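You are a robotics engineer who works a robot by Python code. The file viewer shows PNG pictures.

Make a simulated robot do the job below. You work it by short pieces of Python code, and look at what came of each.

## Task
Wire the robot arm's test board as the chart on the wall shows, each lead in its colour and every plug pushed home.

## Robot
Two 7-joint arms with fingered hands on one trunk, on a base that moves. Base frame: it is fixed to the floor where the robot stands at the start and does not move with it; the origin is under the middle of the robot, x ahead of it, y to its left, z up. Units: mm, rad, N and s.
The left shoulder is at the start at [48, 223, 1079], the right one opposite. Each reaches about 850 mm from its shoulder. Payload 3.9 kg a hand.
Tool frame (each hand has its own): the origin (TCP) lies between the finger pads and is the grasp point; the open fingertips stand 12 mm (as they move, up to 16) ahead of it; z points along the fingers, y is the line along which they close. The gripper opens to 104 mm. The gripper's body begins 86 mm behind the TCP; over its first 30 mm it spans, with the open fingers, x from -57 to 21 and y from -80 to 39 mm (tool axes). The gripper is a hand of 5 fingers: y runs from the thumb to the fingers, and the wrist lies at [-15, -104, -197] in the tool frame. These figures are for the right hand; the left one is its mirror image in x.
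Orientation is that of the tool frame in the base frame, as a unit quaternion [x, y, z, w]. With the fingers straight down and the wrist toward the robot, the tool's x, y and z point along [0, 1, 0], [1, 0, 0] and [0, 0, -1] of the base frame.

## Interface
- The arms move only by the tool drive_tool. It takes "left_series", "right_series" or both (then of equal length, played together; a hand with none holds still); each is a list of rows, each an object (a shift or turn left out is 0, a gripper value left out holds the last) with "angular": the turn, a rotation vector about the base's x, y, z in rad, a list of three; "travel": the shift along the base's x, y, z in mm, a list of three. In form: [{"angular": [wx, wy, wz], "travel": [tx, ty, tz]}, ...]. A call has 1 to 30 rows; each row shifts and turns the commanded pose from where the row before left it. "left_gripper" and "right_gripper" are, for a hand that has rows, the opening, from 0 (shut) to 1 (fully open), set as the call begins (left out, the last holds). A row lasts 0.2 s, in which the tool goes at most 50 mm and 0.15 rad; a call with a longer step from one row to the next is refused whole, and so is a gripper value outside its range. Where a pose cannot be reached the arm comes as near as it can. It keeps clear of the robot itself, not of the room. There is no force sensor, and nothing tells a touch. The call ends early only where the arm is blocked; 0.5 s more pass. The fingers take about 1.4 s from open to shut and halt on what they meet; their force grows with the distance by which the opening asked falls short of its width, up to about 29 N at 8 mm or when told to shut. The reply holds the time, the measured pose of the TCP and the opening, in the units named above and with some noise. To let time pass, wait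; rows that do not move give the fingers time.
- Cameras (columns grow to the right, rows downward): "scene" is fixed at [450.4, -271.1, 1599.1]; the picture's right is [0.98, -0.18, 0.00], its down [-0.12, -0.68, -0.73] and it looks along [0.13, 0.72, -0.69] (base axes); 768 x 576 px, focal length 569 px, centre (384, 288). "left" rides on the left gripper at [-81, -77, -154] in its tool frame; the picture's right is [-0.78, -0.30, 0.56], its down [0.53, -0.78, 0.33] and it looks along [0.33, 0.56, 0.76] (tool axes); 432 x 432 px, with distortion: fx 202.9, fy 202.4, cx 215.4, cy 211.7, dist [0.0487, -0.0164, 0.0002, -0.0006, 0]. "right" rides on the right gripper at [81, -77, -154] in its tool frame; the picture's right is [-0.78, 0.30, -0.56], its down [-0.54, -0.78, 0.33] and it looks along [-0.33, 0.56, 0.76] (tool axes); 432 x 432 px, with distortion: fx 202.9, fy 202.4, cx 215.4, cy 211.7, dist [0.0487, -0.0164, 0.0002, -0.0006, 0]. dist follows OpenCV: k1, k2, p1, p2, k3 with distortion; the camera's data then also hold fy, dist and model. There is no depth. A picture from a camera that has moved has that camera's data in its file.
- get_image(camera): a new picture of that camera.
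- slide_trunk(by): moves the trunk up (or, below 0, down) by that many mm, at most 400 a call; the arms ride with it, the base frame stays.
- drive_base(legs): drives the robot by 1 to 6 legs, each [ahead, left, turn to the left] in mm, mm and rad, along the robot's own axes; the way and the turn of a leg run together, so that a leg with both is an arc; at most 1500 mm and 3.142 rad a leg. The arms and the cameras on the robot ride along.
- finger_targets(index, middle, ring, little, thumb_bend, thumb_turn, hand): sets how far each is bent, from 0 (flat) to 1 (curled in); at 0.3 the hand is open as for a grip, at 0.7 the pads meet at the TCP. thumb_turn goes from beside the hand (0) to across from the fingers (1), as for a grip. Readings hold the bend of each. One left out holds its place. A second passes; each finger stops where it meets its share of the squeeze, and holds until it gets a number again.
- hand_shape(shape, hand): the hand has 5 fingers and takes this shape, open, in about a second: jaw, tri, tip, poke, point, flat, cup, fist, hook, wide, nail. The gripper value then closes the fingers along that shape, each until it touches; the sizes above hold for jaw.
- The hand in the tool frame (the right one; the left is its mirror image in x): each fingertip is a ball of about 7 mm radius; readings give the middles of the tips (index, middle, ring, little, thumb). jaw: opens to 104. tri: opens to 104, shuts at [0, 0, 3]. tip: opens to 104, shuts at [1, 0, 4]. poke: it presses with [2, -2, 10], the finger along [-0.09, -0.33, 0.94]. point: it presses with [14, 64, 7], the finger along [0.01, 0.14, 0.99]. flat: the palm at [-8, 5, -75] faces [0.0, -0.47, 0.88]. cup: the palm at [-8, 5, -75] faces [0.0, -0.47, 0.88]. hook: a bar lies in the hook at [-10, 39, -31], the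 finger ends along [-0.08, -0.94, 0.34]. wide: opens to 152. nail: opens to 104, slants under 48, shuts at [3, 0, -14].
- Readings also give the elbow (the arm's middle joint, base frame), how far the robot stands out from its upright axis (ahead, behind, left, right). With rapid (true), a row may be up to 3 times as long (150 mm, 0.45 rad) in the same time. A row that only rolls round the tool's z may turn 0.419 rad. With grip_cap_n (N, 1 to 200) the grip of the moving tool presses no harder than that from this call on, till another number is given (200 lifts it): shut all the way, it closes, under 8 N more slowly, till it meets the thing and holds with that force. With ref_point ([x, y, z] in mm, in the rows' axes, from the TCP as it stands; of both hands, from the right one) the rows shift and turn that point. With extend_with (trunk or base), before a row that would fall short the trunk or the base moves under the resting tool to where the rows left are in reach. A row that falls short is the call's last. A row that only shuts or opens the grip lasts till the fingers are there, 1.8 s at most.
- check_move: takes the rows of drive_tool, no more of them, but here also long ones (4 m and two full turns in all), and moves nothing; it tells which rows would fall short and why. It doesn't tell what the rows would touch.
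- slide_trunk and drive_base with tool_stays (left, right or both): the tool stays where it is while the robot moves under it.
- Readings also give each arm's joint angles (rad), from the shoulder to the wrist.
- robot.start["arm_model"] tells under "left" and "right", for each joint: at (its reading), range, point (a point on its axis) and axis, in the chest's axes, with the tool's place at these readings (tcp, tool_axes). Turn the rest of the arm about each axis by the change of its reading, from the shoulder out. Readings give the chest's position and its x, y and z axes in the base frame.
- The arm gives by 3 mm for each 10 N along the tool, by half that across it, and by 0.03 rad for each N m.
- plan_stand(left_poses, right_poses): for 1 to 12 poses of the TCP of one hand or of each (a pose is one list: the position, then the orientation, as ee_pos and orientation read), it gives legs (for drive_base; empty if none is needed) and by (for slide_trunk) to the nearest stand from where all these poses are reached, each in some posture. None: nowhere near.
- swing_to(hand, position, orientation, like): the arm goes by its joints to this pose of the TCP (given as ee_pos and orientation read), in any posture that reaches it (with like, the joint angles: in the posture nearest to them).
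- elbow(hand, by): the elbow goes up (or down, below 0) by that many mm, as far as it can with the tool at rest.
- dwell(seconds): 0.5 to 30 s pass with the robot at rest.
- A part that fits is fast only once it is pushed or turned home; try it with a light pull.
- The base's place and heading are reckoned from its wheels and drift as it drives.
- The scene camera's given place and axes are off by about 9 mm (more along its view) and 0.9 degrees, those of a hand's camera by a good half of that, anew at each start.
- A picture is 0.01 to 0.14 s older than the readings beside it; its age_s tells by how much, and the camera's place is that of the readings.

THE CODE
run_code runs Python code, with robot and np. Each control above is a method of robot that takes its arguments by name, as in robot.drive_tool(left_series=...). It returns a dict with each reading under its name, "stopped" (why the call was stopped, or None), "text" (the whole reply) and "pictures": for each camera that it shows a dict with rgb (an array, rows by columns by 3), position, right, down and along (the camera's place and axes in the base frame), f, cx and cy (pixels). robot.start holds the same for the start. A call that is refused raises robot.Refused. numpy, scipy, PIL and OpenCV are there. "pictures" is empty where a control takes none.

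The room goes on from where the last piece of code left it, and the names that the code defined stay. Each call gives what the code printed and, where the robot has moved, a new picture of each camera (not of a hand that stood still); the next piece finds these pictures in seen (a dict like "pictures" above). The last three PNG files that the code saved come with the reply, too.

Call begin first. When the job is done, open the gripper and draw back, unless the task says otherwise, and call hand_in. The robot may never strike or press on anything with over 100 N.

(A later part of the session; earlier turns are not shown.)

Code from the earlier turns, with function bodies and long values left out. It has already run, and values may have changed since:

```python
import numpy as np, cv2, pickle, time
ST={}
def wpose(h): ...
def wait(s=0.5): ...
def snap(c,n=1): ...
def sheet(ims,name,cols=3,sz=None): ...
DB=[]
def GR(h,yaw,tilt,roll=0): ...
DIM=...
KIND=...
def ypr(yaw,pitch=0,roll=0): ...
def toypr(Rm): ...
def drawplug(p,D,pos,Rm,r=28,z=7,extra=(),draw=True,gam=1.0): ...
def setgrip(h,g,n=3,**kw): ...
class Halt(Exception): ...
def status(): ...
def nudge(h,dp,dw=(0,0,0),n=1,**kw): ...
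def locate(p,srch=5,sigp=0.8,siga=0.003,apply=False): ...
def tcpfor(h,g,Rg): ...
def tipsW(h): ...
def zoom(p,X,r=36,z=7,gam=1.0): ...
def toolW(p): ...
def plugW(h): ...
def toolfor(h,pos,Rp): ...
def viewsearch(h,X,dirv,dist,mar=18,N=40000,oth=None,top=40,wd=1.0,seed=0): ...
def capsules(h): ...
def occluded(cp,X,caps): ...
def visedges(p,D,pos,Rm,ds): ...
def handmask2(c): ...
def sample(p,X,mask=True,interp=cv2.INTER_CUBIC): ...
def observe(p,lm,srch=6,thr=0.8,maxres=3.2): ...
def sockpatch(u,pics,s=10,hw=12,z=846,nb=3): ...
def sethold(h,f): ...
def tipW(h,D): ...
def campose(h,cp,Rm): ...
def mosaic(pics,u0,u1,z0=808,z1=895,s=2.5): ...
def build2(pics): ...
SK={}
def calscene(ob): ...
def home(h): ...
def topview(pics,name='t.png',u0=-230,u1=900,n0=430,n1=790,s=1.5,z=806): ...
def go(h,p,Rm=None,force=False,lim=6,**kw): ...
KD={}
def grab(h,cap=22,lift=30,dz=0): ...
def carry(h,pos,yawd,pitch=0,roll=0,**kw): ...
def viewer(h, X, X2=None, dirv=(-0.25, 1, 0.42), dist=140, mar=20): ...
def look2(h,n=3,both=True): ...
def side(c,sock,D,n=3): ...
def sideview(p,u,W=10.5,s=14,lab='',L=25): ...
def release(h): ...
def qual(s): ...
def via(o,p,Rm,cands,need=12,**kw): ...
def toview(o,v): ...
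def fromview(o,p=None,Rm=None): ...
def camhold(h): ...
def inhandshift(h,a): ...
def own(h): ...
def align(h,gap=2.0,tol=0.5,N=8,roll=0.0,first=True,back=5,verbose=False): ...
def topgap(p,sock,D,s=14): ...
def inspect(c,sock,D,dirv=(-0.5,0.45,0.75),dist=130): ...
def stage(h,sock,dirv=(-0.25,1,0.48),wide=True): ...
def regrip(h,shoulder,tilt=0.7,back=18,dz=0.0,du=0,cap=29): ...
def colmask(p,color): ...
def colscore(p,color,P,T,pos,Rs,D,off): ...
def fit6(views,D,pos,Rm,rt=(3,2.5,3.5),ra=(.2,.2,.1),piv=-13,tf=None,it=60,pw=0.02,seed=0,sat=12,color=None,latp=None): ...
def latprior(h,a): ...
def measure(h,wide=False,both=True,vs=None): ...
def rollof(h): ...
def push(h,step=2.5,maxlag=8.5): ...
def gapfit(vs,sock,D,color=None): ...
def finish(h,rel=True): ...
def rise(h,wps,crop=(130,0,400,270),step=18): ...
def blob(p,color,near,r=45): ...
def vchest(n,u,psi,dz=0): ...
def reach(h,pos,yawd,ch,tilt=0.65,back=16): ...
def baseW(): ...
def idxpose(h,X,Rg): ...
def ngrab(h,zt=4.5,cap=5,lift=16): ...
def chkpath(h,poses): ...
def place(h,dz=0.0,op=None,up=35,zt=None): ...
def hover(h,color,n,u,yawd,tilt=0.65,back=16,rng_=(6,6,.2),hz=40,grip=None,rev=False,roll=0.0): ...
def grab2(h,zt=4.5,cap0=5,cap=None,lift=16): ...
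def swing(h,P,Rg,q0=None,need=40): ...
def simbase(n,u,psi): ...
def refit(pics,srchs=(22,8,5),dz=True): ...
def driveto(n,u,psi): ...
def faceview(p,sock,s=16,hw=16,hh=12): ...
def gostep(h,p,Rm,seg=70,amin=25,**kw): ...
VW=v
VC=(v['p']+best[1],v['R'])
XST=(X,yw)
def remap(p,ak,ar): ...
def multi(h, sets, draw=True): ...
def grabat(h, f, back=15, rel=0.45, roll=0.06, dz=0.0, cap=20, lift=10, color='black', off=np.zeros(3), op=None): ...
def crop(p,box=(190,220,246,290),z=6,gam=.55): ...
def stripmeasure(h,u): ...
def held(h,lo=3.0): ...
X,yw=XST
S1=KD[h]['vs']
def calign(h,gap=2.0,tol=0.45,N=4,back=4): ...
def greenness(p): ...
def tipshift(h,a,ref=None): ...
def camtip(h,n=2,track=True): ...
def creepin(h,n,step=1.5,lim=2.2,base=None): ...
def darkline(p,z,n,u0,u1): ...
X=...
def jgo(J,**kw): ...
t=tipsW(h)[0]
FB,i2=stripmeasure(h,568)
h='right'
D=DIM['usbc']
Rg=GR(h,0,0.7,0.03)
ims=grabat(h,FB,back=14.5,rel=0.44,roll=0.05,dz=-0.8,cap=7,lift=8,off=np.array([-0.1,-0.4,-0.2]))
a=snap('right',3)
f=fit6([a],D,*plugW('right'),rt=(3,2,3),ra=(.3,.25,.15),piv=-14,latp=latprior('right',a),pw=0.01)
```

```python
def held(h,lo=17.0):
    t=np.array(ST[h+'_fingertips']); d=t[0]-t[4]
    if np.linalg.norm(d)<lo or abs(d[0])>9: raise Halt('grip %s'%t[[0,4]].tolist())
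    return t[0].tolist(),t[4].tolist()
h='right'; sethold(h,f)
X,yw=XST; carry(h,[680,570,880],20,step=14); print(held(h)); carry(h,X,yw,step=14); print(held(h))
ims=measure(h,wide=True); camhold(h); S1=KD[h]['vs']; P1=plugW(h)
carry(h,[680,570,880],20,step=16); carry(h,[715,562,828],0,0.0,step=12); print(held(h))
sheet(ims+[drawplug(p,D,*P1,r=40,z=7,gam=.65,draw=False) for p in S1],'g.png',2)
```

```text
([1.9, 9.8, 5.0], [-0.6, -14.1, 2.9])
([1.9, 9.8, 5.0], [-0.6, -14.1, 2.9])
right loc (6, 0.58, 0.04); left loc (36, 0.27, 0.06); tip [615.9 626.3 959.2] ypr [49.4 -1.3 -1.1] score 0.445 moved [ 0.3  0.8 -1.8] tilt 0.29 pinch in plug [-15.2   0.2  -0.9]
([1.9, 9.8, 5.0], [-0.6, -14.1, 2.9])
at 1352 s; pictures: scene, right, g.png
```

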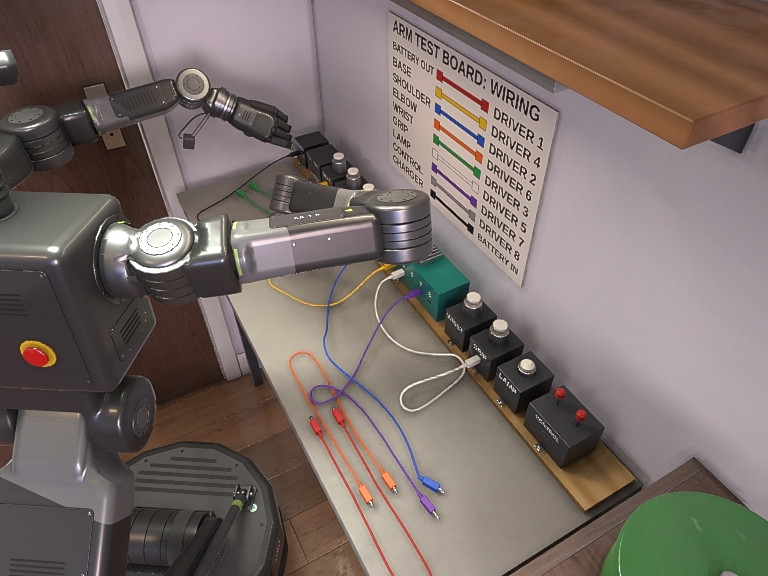

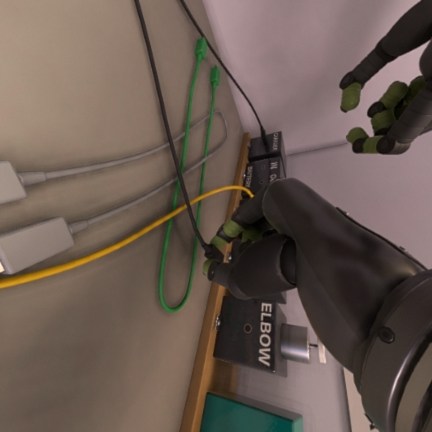

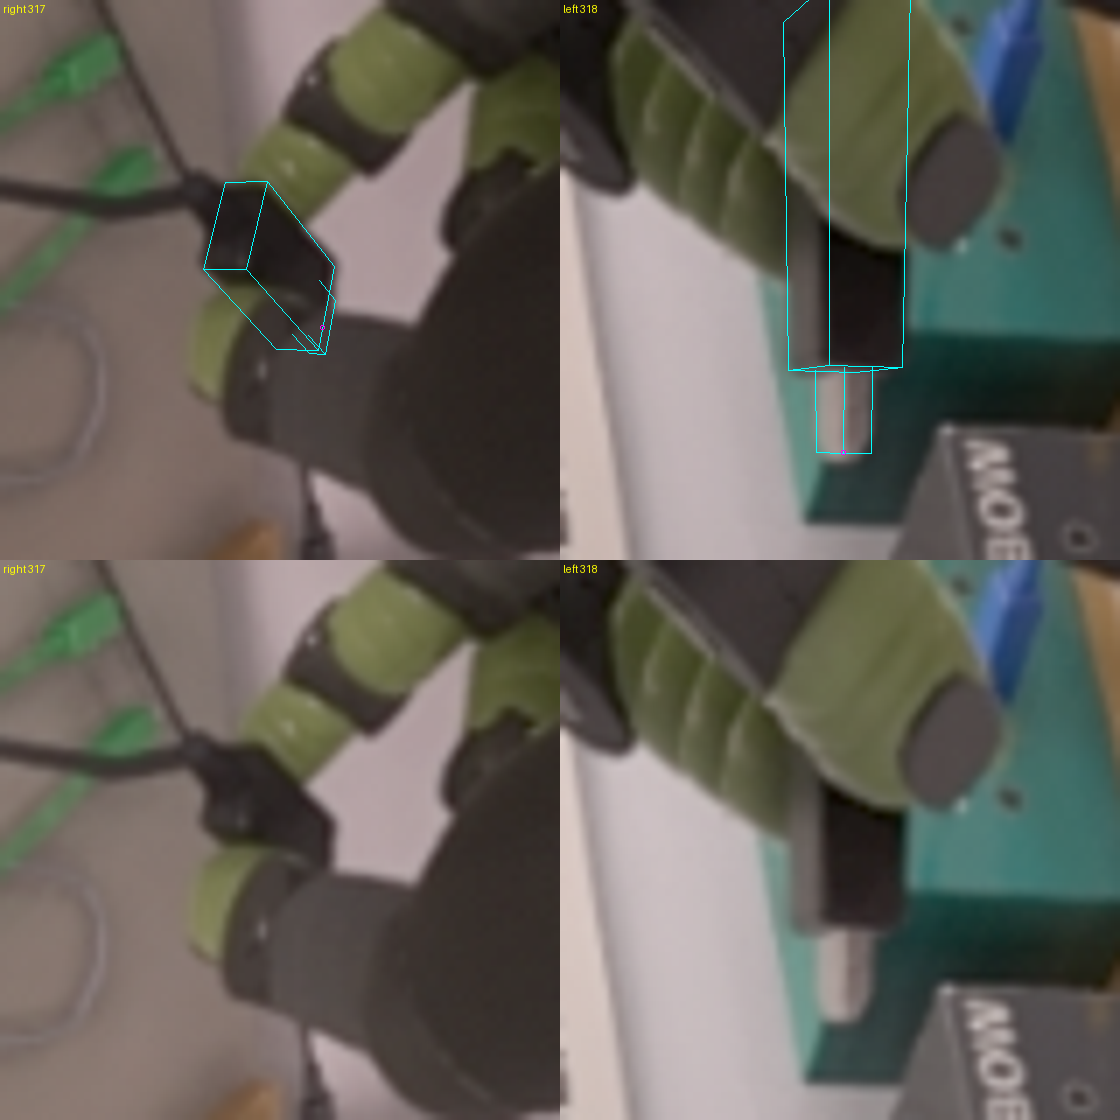

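```python
import inspect as _insp
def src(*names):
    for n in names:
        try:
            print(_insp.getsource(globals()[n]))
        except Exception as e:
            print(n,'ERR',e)
status()
print(held('right'))
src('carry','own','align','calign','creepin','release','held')
```

```text
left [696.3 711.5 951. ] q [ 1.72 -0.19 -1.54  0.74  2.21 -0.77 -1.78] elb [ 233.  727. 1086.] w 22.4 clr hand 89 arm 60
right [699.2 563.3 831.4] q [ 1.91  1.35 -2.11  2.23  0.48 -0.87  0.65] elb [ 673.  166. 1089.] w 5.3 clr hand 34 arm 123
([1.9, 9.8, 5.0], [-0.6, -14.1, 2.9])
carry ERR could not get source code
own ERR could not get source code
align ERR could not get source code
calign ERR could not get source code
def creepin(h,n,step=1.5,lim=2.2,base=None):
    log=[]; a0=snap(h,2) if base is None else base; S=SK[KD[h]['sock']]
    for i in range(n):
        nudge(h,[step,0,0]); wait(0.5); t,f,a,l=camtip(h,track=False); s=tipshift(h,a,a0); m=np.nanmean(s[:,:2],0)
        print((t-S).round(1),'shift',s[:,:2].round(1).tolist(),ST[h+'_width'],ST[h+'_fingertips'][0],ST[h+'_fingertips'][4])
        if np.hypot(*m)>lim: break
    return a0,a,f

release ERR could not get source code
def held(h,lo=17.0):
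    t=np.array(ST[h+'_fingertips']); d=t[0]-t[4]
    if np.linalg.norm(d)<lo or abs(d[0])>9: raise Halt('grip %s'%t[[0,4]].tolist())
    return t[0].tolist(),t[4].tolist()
at 1352 s; pictures: none, as the robot has not moved
```

```python
import glob,re,os
fs=sorted(glob.glob('h*.py'),key=lambda s:int(re.findall(r'\d+',s)[0]) if re.findall(r'\d+',s) else -1)
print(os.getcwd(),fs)
def fsrc(*names):
    for n in names:
        last=None
        for f in fs:
            t=open(f).read()
            for m in re.finditer(r'^def '+n+r'\(.*?(?=^\S|\Z)',t,flags=re.S|re.M):
                last=(f,m.group(0))
        if last: print('#',last[0]); print(last[1].rstrip())
        else: print('#',n,'not in files')
fsrc('carry','own','align','calign','release','gostep','go','nudge','camtip')
```

```text
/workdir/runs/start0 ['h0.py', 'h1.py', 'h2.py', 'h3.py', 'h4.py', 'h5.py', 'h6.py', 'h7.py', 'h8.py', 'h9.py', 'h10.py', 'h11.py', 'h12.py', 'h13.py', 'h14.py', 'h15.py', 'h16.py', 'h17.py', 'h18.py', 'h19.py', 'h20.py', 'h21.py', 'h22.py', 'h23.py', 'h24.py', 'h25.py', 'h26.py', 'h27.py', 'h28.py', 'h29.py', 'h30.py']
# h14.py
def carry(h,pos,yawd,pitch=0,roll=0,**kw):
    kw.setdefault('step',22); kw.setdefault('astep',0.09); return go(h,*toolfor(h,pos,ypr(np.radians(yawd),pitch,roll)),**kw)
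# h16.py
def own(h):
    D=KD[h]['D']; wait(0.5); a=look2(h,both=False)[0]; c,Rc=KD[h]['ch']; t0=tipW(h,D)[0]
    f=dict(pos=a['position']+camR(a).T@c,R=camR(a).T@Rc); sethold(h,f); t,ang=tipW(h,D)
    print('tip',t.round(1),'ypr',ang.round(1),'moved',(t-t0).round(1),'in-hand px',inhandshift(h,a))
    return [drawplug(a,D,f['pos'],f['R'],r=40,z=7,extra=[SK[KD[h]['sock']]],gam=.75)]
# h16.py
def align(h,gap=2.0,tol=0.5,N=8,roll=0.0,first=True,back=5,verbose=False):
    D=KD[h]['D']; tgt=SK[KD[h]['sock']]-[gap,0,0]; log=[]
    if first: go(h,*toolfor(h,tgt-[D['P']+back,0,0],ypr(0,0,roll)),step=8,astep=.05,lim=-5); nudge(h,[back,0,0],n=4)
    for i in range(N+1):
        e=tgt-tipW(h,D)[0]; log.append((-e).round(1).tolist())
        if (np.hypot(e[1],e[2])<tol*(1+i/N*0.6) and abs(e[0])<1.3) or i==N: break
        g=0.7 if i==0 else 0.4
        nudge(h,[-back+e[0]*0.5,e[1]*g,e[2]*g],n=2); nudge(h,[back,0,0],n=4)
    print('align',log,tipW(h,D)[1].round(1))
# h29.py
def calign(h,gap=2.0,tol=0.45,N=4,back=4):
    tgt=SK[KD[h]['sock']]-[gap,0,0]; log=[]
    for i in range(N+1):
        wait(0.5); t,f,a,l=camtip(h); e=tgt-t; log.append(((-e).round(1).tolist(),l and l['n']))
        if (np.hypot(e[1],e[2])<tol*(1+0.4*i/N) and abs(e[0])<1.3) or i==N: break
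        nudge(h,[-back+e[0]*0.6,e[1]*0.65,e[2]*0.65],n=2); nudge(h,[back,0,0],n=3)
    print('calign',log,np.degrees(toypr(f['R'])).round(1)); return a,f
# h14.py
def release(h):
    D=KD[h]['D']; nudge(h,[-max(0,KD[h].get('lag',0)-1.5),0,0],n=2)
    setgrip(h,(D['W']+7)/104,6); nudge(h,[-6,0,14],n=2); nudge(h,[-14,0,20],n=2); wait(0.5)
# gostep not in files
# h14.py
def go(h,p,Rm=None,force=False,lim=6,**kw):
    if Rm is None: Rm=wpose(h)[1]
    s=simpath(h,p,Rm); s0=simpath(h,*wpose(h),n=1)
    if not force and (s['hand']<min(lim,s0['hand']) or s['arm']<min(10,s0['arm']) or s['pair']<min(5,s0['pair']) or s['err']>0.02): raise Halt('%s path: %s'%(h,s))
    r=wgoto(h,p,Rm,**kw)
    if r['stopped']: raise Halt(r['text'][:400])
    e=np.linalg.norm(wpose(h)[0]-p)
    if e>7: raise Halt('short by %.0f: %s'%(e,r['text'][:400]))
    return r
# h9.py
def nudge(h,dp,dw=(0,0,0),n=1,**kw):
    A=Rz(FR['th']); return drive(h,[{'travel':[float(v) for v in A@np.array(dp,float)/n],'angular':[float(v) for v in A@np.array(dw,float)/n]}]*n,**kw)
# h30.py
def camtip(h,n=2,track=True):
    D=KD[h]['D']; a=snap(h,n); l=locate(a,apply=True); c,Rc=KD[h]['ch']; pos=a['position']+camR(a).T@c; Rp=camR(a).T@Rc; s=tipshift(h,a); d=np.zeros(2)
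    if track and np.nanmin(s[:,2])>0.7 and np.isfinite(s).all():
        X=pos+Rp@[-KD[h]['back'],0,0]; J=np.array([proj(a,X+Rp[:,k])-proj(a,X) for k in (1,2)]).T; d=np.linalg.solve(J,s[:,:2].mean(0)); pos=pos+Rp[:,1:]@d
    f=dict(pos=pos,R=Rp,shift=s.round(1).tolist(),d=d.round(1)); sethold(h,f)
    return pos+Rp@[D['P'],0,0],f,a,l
at 1352 s; pictures: none, as the robot has not moved
```

```python
h='right'
try:
    gostep('left',*VC,seg=130)
    KD[h]['sock']='batin'
    print(held(h))
    carry(h,np.array([712,600,862.]),0); print(held(h))
    carry(h,np.array([700,720,865.]),0); print(held(h))
    carry(h,SK['batin']-[35,0,-8],0); print(held(h))
    carry(h,SK['batin']-[KD[h]['D']['P']+10,0,0],0); print(held(h))
    ims=own(h)
    sheet(ims,'a.png') if False else None
except Halt as e: print('HALT',e)
status()
fsrc('sheet','zoom','crop','sideview','topgap','viewsearch','toview')
```

```text
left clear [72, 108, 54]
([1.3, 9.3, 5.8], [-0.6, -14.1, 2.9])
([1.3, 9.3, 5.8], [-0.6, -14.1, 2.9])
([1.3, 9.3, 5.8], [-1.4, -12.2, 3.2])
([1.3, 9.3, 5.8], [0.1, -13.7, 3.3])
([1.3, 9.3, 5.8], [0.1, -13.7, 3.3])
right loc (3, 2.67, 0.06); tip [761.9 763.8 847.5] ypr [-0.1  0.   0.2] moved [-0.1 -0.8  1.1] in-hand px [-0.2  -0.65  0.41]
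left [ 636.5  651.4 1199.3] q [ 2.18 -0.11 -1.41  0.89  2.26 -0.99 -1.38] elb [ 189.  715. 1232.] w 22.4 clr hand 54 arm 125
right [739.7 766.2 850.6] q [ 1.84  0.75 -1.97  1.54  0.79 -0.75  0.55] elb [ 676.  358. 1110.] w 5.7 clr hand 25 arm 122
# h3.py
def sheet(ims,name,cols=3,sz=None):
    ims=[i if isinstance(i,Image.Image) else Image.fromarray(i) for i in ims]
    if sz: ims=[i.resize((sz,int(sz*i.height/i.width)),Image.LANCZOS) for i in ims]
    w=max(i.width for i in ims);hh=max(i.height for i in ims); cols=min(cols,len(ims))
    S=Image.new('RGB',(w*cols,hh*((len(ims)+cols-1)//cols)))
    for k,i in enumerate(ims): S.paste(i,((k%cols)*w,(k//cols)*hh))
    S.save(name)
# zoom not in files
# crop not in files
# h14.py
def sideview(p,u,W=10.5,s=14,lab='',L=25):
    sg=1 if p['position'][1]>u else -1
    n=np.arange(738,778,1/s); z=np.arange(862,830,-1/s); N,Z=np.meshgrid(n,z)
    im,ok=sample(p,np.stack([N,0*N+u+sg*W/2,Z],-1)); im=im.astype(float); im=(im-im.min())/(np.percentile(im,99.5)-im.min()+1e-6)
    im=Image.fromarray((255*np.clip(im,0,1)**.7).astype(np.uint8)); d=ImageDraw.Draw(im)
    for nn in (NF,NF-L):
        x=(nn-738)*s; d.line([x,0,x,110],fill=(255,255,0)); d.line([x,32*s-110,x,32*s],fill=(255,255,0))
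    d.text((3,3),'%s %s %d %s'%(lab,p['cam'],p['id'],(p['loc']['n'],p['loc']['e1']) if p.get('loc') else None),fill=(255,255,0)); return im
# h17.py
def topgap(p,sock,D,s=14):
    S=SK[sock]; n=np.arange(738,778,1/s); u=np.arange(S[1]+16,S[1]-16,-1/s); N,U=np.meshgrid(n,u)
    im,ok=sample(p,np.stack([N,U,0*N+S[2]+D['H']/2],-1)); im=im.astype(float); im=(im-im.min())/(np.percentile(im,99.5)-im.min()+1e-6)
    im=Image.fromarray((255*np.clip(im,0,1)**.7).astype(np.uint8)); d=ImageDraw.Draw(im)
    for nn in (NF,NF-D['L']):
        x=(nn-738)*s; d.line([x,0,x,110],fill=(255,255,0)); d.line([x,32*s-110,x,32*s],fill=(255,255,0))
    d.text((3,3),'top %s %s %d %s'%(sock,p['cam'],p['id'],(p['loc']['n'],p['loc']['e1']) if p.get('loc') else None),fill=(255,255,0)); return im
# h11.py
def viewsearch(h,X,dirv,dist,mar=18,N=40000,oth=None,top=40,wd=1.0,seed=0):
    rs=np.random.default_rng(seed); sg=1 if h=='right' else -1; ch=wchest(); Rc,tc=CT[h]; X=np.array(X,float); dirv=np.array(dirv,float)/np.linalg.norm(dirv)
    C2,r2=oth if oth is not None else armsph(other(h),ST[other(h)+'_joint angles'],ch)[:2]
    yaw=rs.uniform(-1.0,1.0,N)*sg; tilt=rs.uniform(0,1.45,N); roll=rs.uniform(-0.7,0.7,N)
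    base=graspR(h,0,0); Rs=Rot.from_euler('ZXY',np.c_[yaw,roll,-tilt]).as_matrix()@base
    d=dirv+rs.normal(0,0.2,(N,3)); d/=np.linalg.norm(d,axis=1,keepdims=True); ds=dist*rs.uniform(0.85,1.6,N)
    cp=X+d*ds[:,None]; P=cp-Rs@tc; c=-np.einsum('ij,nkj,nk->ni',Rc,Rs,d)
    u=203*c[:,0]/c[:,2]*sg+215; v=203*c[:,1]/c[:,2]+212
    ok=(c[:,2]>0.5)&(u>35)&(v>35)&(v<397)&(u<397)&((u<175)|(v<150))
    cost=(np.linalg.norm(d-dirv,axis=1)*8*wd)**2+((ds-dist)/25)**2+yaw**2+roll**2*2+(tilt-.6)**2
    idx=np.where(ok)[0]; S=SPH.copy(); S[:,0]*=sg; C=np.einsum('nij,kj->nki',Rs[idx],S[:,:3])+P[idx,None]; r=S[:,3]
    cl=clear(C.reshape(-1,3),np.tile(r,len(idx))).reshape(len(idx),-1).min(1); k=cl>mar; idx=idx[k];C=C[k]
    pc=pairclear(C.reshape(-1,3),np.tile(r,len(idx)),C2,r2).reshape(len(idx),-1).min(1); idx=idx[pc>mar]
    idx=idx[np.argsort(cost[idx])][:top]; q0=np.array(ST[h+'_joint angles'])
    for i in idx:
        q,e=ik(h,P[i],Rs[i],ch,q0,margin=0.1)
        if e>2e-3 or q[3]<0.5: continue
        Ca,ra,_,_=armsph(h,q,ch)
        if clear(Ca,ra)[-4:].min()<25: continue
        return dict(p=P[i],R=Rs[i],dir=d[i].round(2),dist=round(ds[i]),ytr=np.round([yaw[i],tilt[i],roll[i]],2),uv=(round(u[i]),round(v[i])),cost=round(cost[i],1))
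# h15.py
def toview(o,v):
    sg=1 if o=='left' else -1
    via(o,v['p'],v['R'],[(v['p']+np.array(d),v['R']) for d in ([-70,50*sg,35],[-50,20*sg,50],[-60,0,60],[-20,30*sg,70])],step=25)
at 1360 s; pictures: scene, right, left
```

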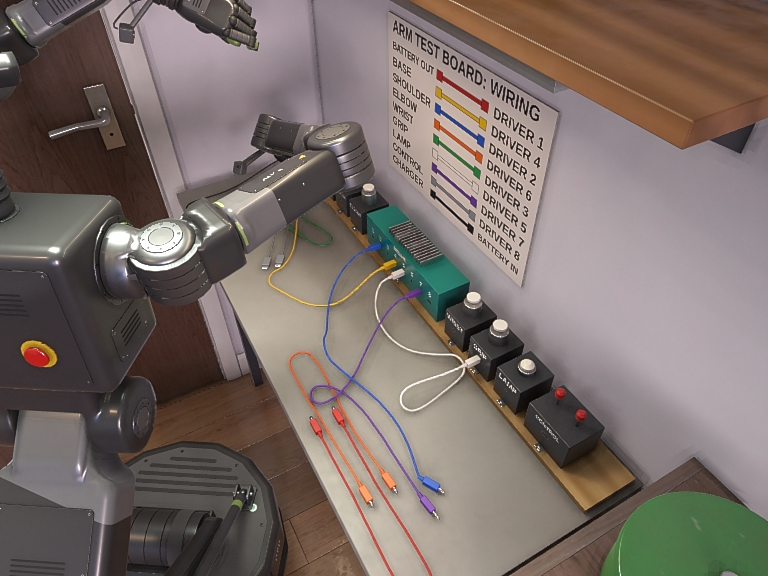

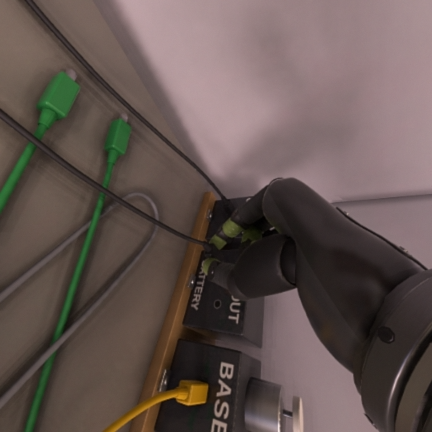

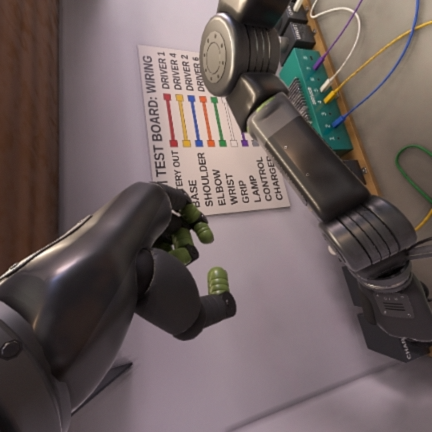

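```python
try:
    align(h,gap=3,tol=0.7,N=2)
    a,f=calign(h)
    print(f['shift'],f['d'],held(h))
    D=KD[h]['D']
    im=drawplug(a,D,f['pos'],f['R'],r=40,z=7,extra=[SK['batin']],gam=.6)
    sheet([ims[0],im],'a.png',cols=2)
except Halt as e: print('HALT',e)
print(SK['batin'],SK['charger'])
```

```text
align [[-0.6, 0.7, -1.1], [0.2, -0.0, 0.3]] [-0.1 -0.2 -0.3]
calign [([-0.3, -0.4, 0.7], 3), ([-0.0, -0.4, 0.7], 3), ([-0.3, -0.4, -0.2], 3)] [-0.  -0.2 -0.3]
[[-0.0, 0.3, 0.9], [-0.2, -0.1, 1.0]] [-0.1 -0.1] ([1.3, 9.3, 5.8], [-1.4, -13.6, 3.7])
[770.6   764.227 846.256] [770.6   832.986 846.225]
at 1369 s; pictures: scene, right, a.png
```

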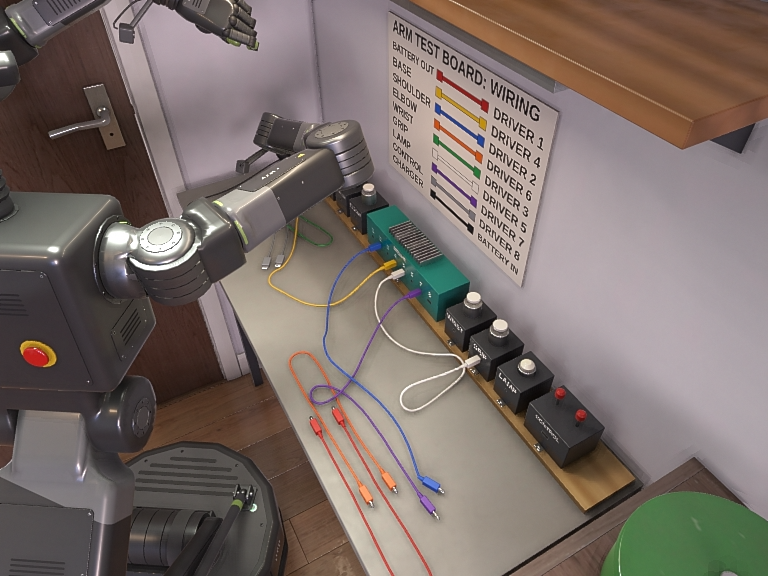

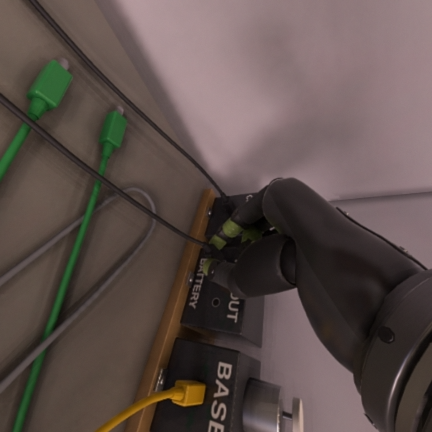

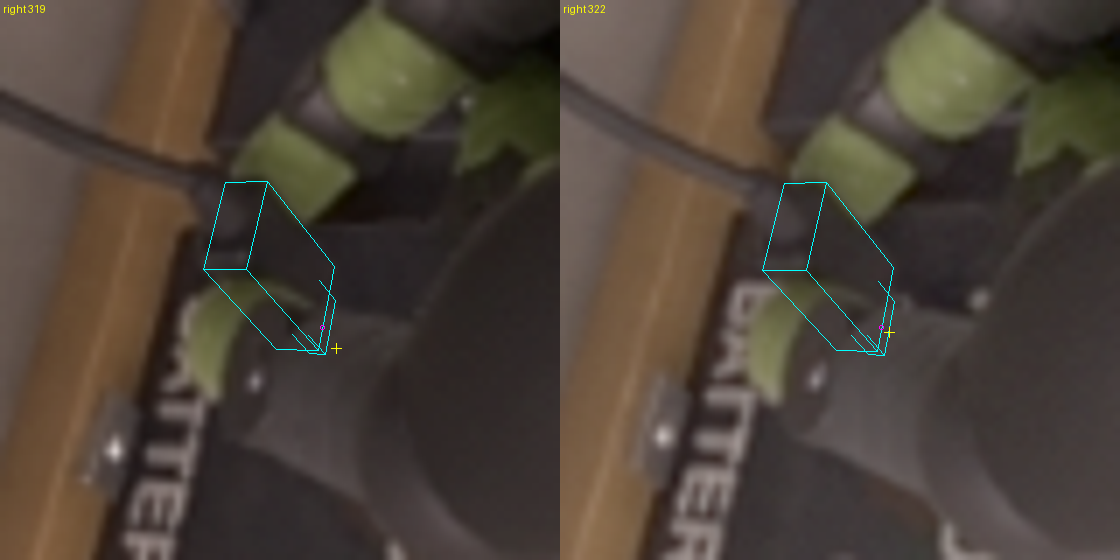

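```python
try:
    a0,a,f=creepin(h,4)
    im=drawplug(a,D,f['pos'],f['R'],r=40,z=7,extra=[SK['batin']],gam=.6)
    sheet([im],'a.png',cols=1)
except Halt as e: print('HALT',e)
```

```text
[-0.3 -0.3  0.4] shift [[-0.1, -0.2], [-0.0, 0.0]] 4.1 [1.3, 9.3, 5.8] [-1.4, -13.6, 3.7]
[0.1 0.1 0. ] shift [[-0.1, -0.1], [-0.2, -0.3]] 4.1 [1.3, 9.3, 5.8] [0.4, -13.0, 2.2]
[1.8 0.2 0.5] shift [[0.3, 0.1], [0.1, -0.2]] 6.0 [1.0, 9.3, 4.5] [-1.2, -13.9, 3.6]
[2.5 0.  0.3] shift [[-0.2, -0.0], [-0.2, -0.0]] 6.1 [1.7, 9.3, 3.9] [0.3, -14.1, 2.8]
at 1374 s; pictures: scene, right, a.png
```

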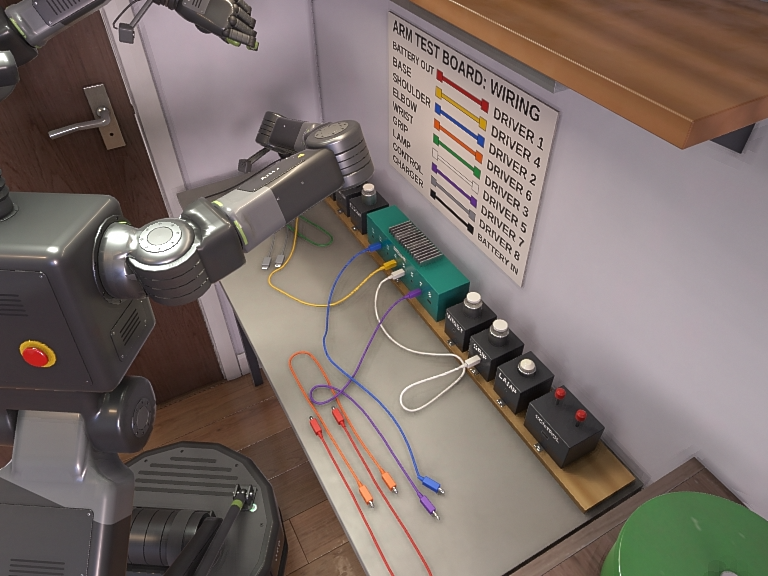

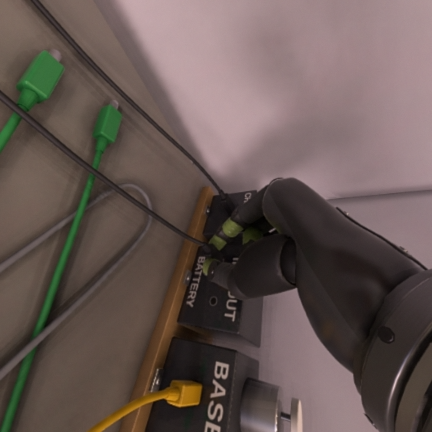

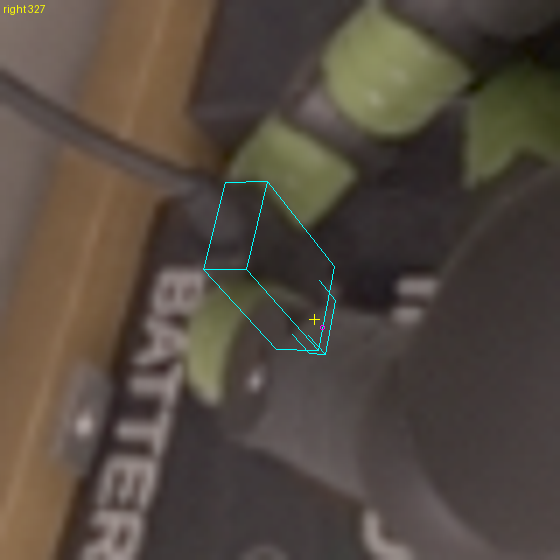

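```python
try:
    setgrip(h,0,2,grip_cap_n=12)
    a0,a,f=creepin(h,4,base=a0,lim=3)
    im=drawplug(a,D,f['pos'],f['R'],r=40,z=7,extra=[SK['batin']],gam=.6)
    sheet([im],'a.png',cols=1)
except Halt as e: print('HALT',e)
```

```text
[2.6 0.2 0.1] shift [[0.7, 0.3], [0.1, -0.6]] 6.3 [1.5, 8.4, 3.7] [0.0, -12.7, 2.6]
[3.7 0.6 1. ] shift [[0.8, 0.4], [-0.4, -0.9]] 6.3 [1.5, 8.4, 3.7] [0.0, -12.7, 2.6]
[4.3 0.9 1. ] shift [[0.8, 0.3], [-0.3, -0.7]] 7.4 [1.5, 8.4, 3.7] [0.0, -12.7, 2.6]
[5.2 0.9 1. ] shift [[0.8, 0.5], [-0.5, -0.3]] 7.2 [1.2, 7.8, 4.1] [0.2, -15.0, 3.6]
at 1378 s; pictures: scene, a.png
```

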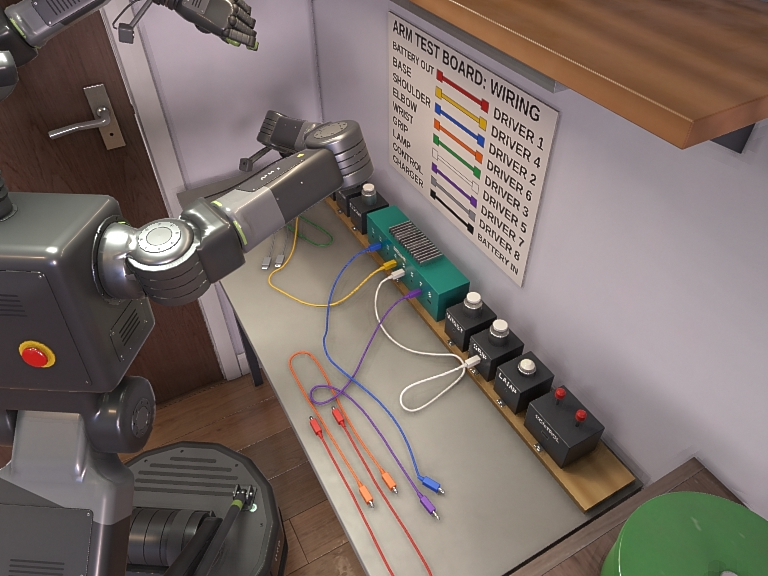

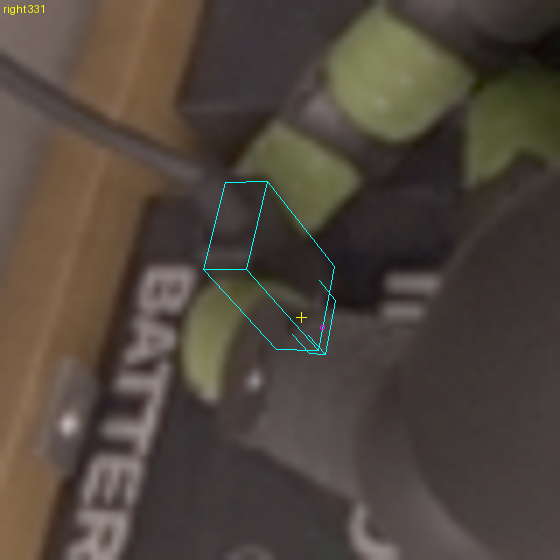

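```python
try:
    setgrip(h,0,2,grip_cap_n=24)
    a0,a,f=creepin(h,4,base=a0,lim=4)
    im=drawplug(a,D,f['pos'],f['R'],r=40,z=7,extra=[SK['batin']],gam=.6)
    sheet([im],'a.png',cols=1)
except Halt as e: print('HALT',e)
```

```text
[6.1 0.  0.7] shift [[-0.7, 0.7], [-0.0, -0.3]] 4.1 [2.1, 7.8, 3.6] [-1.4, -13.3, 3.5]
[ 8.7 -0.3  0.2] shift [[-0.5, 0.9], [0.5, -0.3]] 4.2 [2.1, 7.8, 3.6] [-1.4, -13.3, 3.5]
[9.2 0.  0.1] shift [[-0.4, 0.9], [0.1, -0.5]] 4.3 [2.1, 7.8, 3.6] [-1.4, -13.3, 3.5]
[9.7 0.3 0.1] shift [[-0.2, 1.0], [-0.3, -0.5]] 4.3 [2.1, 7.8, 3.6] [0.4, -13.5, 3.0]
at 1382 s; pictures: scene, right, a.png
```

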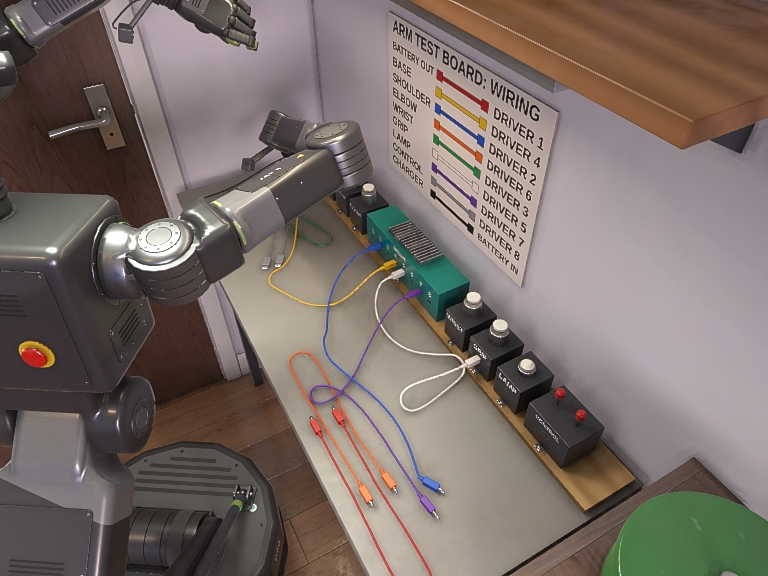

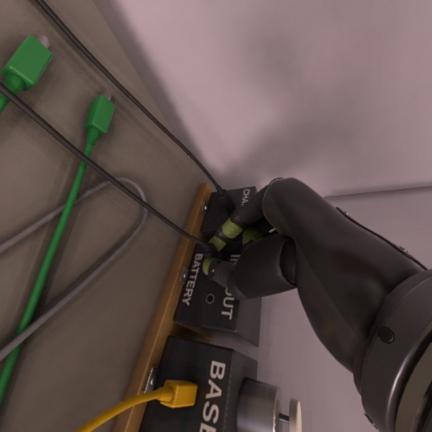

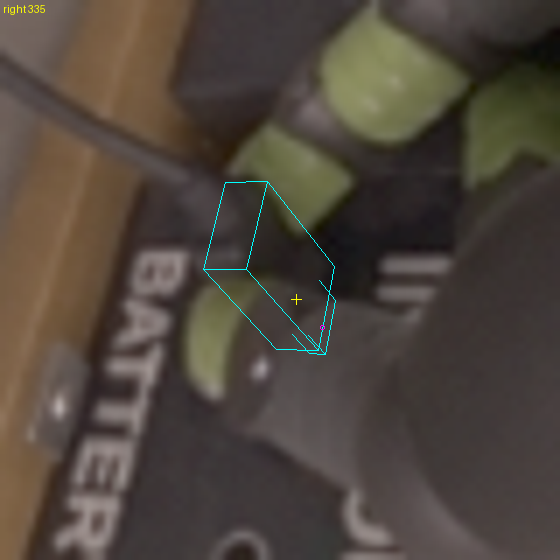

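```python
try:
    KD[h]['lag']=6; release(h)
    v=viewsearch(h,SK['batin'],(-0.1,-0.8,0.55),135,mar=16,wd=2.5,N=120000,top=400); print(v and {k:v[k] for k in v if k not in 'pR'})
    toview(h,v); wait(0.6)
    p=snap(h,4); print(locate(p,apply=True))
    sheet([sideview(p,SK['batin'][1],W=12.8,L=24.8,lab='batin'),topgap(p,'batin',D),sideview(p,SK['charger'][1],W=12.8,L=24.8,lab='charger'),topgap(p,'charger',D)],'a.png',cols=2)
except Halt as e: print('HALT',e)
status()
```

```text
{'dir': array([-0.12, -0.82,  0.56]), 'dist': 157, 'ytr': array([ 0.74,  1.33, -0.19]), 'uv': (99, 111), 'cost': np.float64(2.1)}
None
left [ 635.9  650.5 1200. ] q [ 2.17 -0.1  -1.42  0.9   2.25 -0.98 -1.38] elb [ 194.  718. 1233.] w 22.4 clr hand 55 arm 125
right [823.6 815.4 966.9] q [ 1.94  0.81 -2.1   1.31  0.37 -0.04 -0.11] elb [ 680.  336. 1132.] w 19.7 clr hand 15 arm 97
at 1390 s; pictures: scene, right, a.png
```

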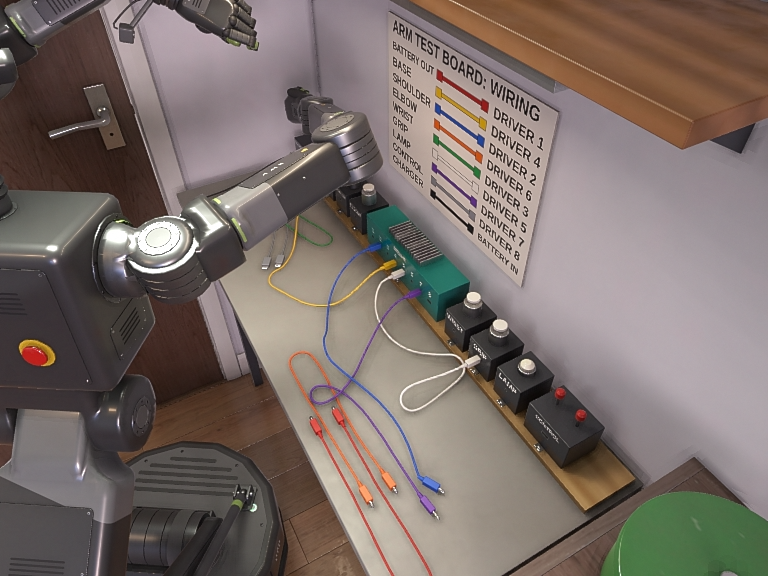

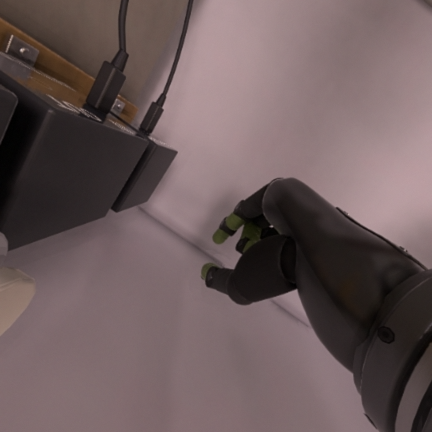

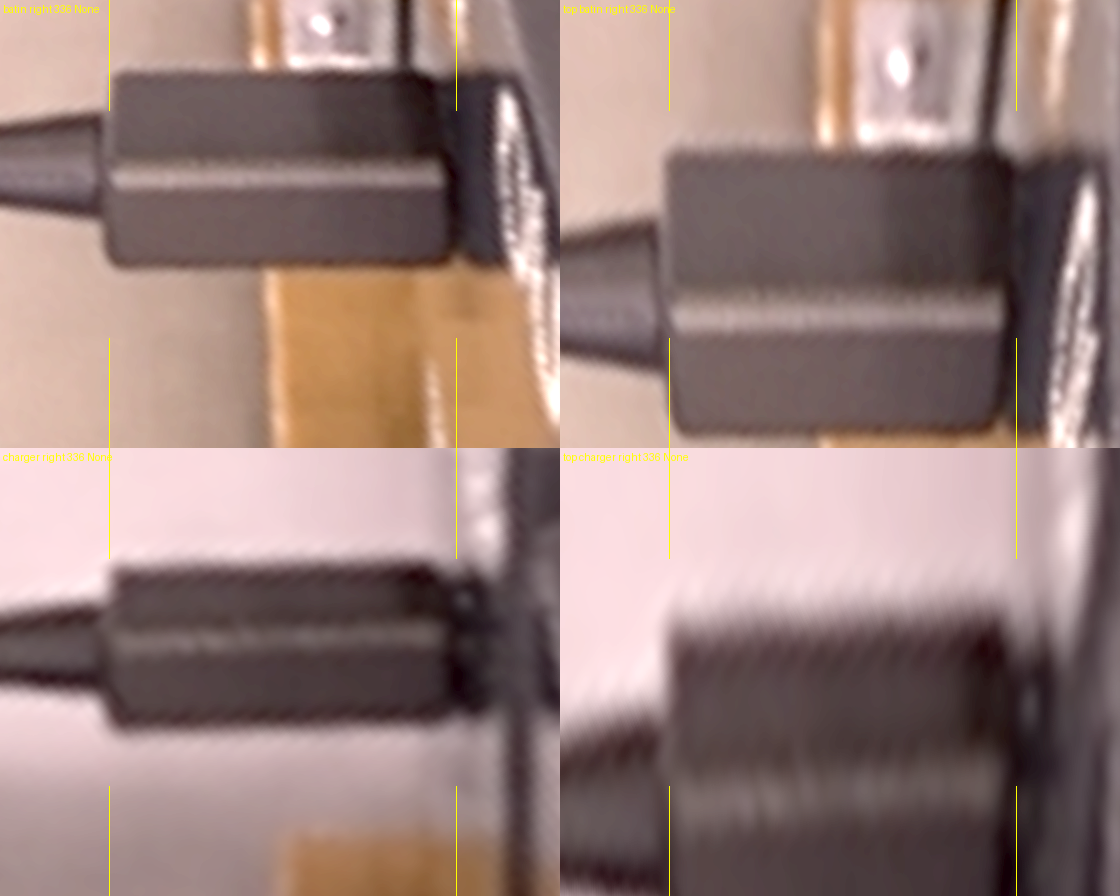

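```python
fsrc('topview','hover','grab','grab2','grabat','place','fitflat')
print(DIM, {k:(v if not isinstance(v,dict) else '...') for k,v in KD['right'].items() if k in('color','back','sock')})
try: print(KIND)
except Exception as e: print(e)
```

```text
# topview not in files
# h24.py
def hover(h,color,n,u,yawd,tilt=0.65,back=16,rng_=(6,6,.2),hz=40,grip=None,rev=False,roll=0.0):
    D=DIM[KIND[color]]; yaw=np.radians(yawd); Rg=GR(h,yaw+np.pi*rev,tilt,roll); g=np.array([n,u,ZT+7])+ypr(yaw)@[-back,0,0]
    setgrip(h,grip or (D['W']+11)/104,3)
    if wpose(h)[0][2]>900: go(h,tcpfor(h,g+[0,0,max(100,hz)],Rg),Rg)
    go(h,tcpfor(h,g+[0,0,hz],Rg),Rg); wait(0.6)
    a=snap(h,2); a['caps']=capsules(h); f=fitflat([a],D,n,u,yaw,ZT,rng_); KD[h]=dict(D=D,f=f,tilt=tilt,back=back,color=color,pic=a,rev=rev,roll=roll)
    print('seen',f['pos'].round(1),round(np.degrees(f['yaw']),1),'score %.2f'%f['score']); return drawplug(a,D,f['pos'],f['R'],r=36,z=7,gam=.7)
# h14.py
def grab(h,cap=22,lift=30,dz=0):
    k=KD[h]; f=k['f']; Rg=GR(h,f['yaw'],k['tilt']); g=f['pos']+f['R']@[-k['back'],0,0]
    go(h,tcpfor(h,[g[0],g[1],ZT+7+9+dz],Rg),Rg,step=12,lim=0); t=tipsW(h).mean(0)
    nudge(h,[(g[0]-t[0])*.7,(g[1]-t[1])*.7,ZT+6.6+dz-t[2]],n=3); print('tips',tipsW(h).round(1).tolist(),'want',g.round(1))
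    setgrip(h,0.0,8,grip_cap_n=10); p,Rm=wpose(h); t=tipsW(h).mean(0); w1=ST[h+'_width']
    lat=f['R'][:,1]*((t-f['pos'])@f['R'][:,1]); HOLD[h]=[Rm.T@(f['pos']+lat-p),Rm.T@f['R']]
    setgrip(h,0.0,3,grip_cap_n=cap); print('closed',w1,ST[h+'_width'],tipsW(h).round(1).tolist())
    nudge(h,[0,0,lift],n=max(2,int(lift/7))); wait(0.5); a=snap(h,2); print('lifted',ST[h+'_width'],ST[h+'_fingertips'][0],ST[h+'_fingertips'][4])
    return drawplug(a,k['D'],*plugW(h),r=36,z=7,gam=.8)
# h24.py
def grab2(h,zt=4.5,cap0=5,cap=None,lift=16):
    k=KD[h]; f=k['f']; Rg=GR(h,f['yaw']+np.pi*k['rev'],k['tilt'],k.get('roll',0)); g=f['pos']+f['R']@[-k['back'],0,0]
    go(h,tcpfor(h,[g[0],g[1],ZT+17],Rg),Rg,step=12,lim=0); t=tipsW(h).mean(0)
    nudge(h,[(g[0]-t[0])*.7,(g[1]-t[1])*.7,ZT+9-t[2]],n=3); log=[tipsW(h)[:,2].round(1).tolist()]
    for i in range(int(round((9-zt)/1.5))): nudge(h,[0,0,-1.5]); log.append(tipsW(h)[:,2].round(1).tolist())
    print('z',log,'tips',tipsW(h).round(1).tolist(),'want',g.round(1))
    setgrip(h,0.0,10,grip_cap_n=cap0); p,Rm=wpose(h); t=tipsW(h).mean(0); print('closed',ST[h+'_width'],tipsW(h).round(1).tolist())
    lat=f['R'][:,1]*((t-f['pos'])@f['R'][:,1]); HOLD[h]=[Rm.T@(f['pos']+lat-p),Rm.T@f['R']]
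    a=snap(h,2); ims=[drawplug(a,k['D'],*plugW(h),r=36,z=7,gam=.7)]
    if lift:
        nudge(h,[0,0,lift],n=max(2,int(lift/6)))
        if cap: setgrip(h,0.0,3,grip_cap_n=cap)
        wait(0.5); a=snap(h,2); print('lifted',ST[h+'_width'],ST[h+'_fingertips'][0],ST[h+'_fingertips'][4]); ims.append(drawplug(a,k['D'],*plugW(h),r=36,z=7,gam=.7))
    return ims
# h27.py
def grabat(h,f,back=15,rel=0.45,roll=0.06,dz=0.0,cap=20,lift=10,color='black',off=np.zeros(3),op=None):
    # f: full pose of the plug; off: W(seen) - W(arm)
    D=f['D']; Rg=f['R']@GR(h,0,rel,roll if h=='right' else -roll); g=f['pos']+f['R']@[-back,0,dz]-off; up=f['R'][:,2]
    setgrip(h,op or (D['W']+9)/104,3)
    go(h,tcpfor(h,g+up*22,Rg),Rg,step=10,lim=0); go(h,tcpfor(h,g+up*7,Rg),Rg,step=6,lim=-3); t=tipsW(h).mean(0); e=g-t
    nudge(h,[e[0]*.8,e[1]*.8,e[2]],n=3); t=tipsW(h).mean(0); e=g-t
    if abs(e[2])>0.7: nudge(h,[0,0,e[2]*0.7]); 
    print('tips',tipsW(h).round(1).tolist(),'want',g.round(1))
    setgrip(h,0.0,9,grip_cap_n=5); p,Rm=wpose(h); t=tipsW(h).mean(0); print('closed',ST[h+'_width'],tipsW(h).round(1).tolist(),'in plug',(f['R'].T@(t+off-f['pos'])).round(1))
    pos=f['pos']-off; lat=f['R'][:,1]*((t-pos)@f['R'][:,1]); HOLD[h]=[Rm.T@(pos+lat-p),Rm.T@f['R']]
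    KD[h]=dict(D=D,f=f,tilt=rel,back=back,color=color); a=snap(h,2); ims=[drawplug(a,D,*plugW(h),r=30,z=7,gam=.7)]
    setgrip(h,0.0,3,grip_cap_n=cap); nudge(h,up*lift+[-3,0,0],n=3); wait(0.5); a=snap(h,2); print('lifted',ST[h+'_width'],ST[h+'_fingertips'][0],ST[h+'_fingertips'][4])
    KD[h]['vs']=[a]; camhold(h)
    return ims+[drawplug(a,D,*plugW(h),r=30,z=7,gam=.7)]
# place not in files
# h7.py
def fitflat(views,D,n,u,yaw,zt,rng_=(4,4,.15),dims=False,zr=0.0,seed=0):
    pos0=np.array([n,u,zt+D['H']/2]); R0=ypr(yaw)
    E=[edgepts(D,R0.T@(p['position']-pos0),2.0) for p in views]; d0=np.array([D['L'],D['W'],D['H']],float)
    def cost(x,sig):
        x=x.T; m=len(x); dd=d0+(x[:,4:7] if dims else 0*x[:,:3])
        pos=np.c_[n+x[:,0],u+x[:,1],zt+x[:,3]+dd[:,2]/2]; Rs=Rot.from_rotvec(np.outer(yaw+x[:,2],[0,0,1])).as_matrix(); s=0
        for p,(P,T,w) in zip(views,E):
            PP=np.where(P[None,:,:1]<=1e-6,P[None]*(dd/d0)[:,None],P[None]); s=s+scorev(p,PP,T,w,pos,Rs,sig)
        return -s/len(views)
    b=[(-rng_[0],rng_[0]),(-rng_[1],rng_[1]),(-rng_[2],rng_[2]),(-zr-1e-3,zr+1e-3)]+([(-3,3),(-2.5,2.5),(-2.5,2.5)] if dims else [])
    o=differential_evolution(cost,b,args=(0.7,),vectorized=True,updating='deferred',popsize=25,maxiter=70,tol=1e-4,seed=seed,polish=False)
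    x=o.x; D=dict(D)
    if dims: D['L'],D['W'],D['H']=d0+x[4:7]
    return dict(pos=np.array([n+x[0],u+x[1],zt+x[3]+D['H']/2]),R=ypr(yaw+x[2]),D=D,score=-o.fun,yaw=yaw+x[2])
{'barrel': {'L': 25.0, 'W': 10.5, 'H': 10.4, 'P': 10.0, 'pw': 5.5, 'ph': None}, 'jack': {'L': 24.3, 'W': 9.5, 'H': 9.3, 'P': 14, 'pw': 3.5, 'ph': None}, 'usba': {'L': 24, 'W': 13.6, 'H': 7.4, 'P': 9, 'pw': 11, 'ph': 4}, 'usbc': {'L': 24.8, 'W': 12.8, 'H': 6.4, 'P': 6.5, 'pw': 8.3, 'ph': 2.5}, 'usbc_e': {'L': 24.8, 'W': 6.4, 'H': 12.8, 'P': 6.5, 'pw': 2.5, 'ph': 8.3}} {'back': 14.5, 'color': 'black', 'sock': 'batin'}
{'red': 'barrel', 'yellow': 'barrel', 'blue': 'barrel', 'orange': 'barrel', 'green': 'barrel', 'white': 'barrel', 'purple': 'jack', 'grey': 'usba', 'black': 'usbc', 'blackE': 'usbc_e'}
at 1390 s; pictures: none, as the robot has not moved
```

```python
try:
    p,Rm=wpose(h)
    go(h,p+[-80,-40,10],Rm,step=25)
    gostep(h,np.array([640,700,960.]),GR(h,np.radians(35),0.6),seg=90)
    wait(0.6)
    a=snap(h,3); l=locate(a,apply=True); print(l)
    topview([a],'t.png',u0=380,u1=900,n0=430,n1=790,s=3)
except Halt as e: print('HALT',e)
status()
```

```text
right clear [94, 93, 94, 89]
{'n': 5, 'e0': 0.87, 'e1': 0.03, 'dp': array([-0.378, -0.047, -0.233]), 'dw': array([-0.209,  1.68 ,  0.886])}
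left [ 635.1  651.3 1199.1] q [ 2.17 -0.1  -1.42  0.9   2.26 -0.98 -1.39] elb [ 191.  715. 1235.] w 22.4 clr hand 54 arm 125
right [640.8 699.7 962.2] q [ 2.26  0.98 -2.13  1.92  1.45 -0.6  -0.33] elb [ 674.  259. 1184.] w 19.7 clr hand 145 arm 89
at 1396 s; pictures: scene, right, t.png
```

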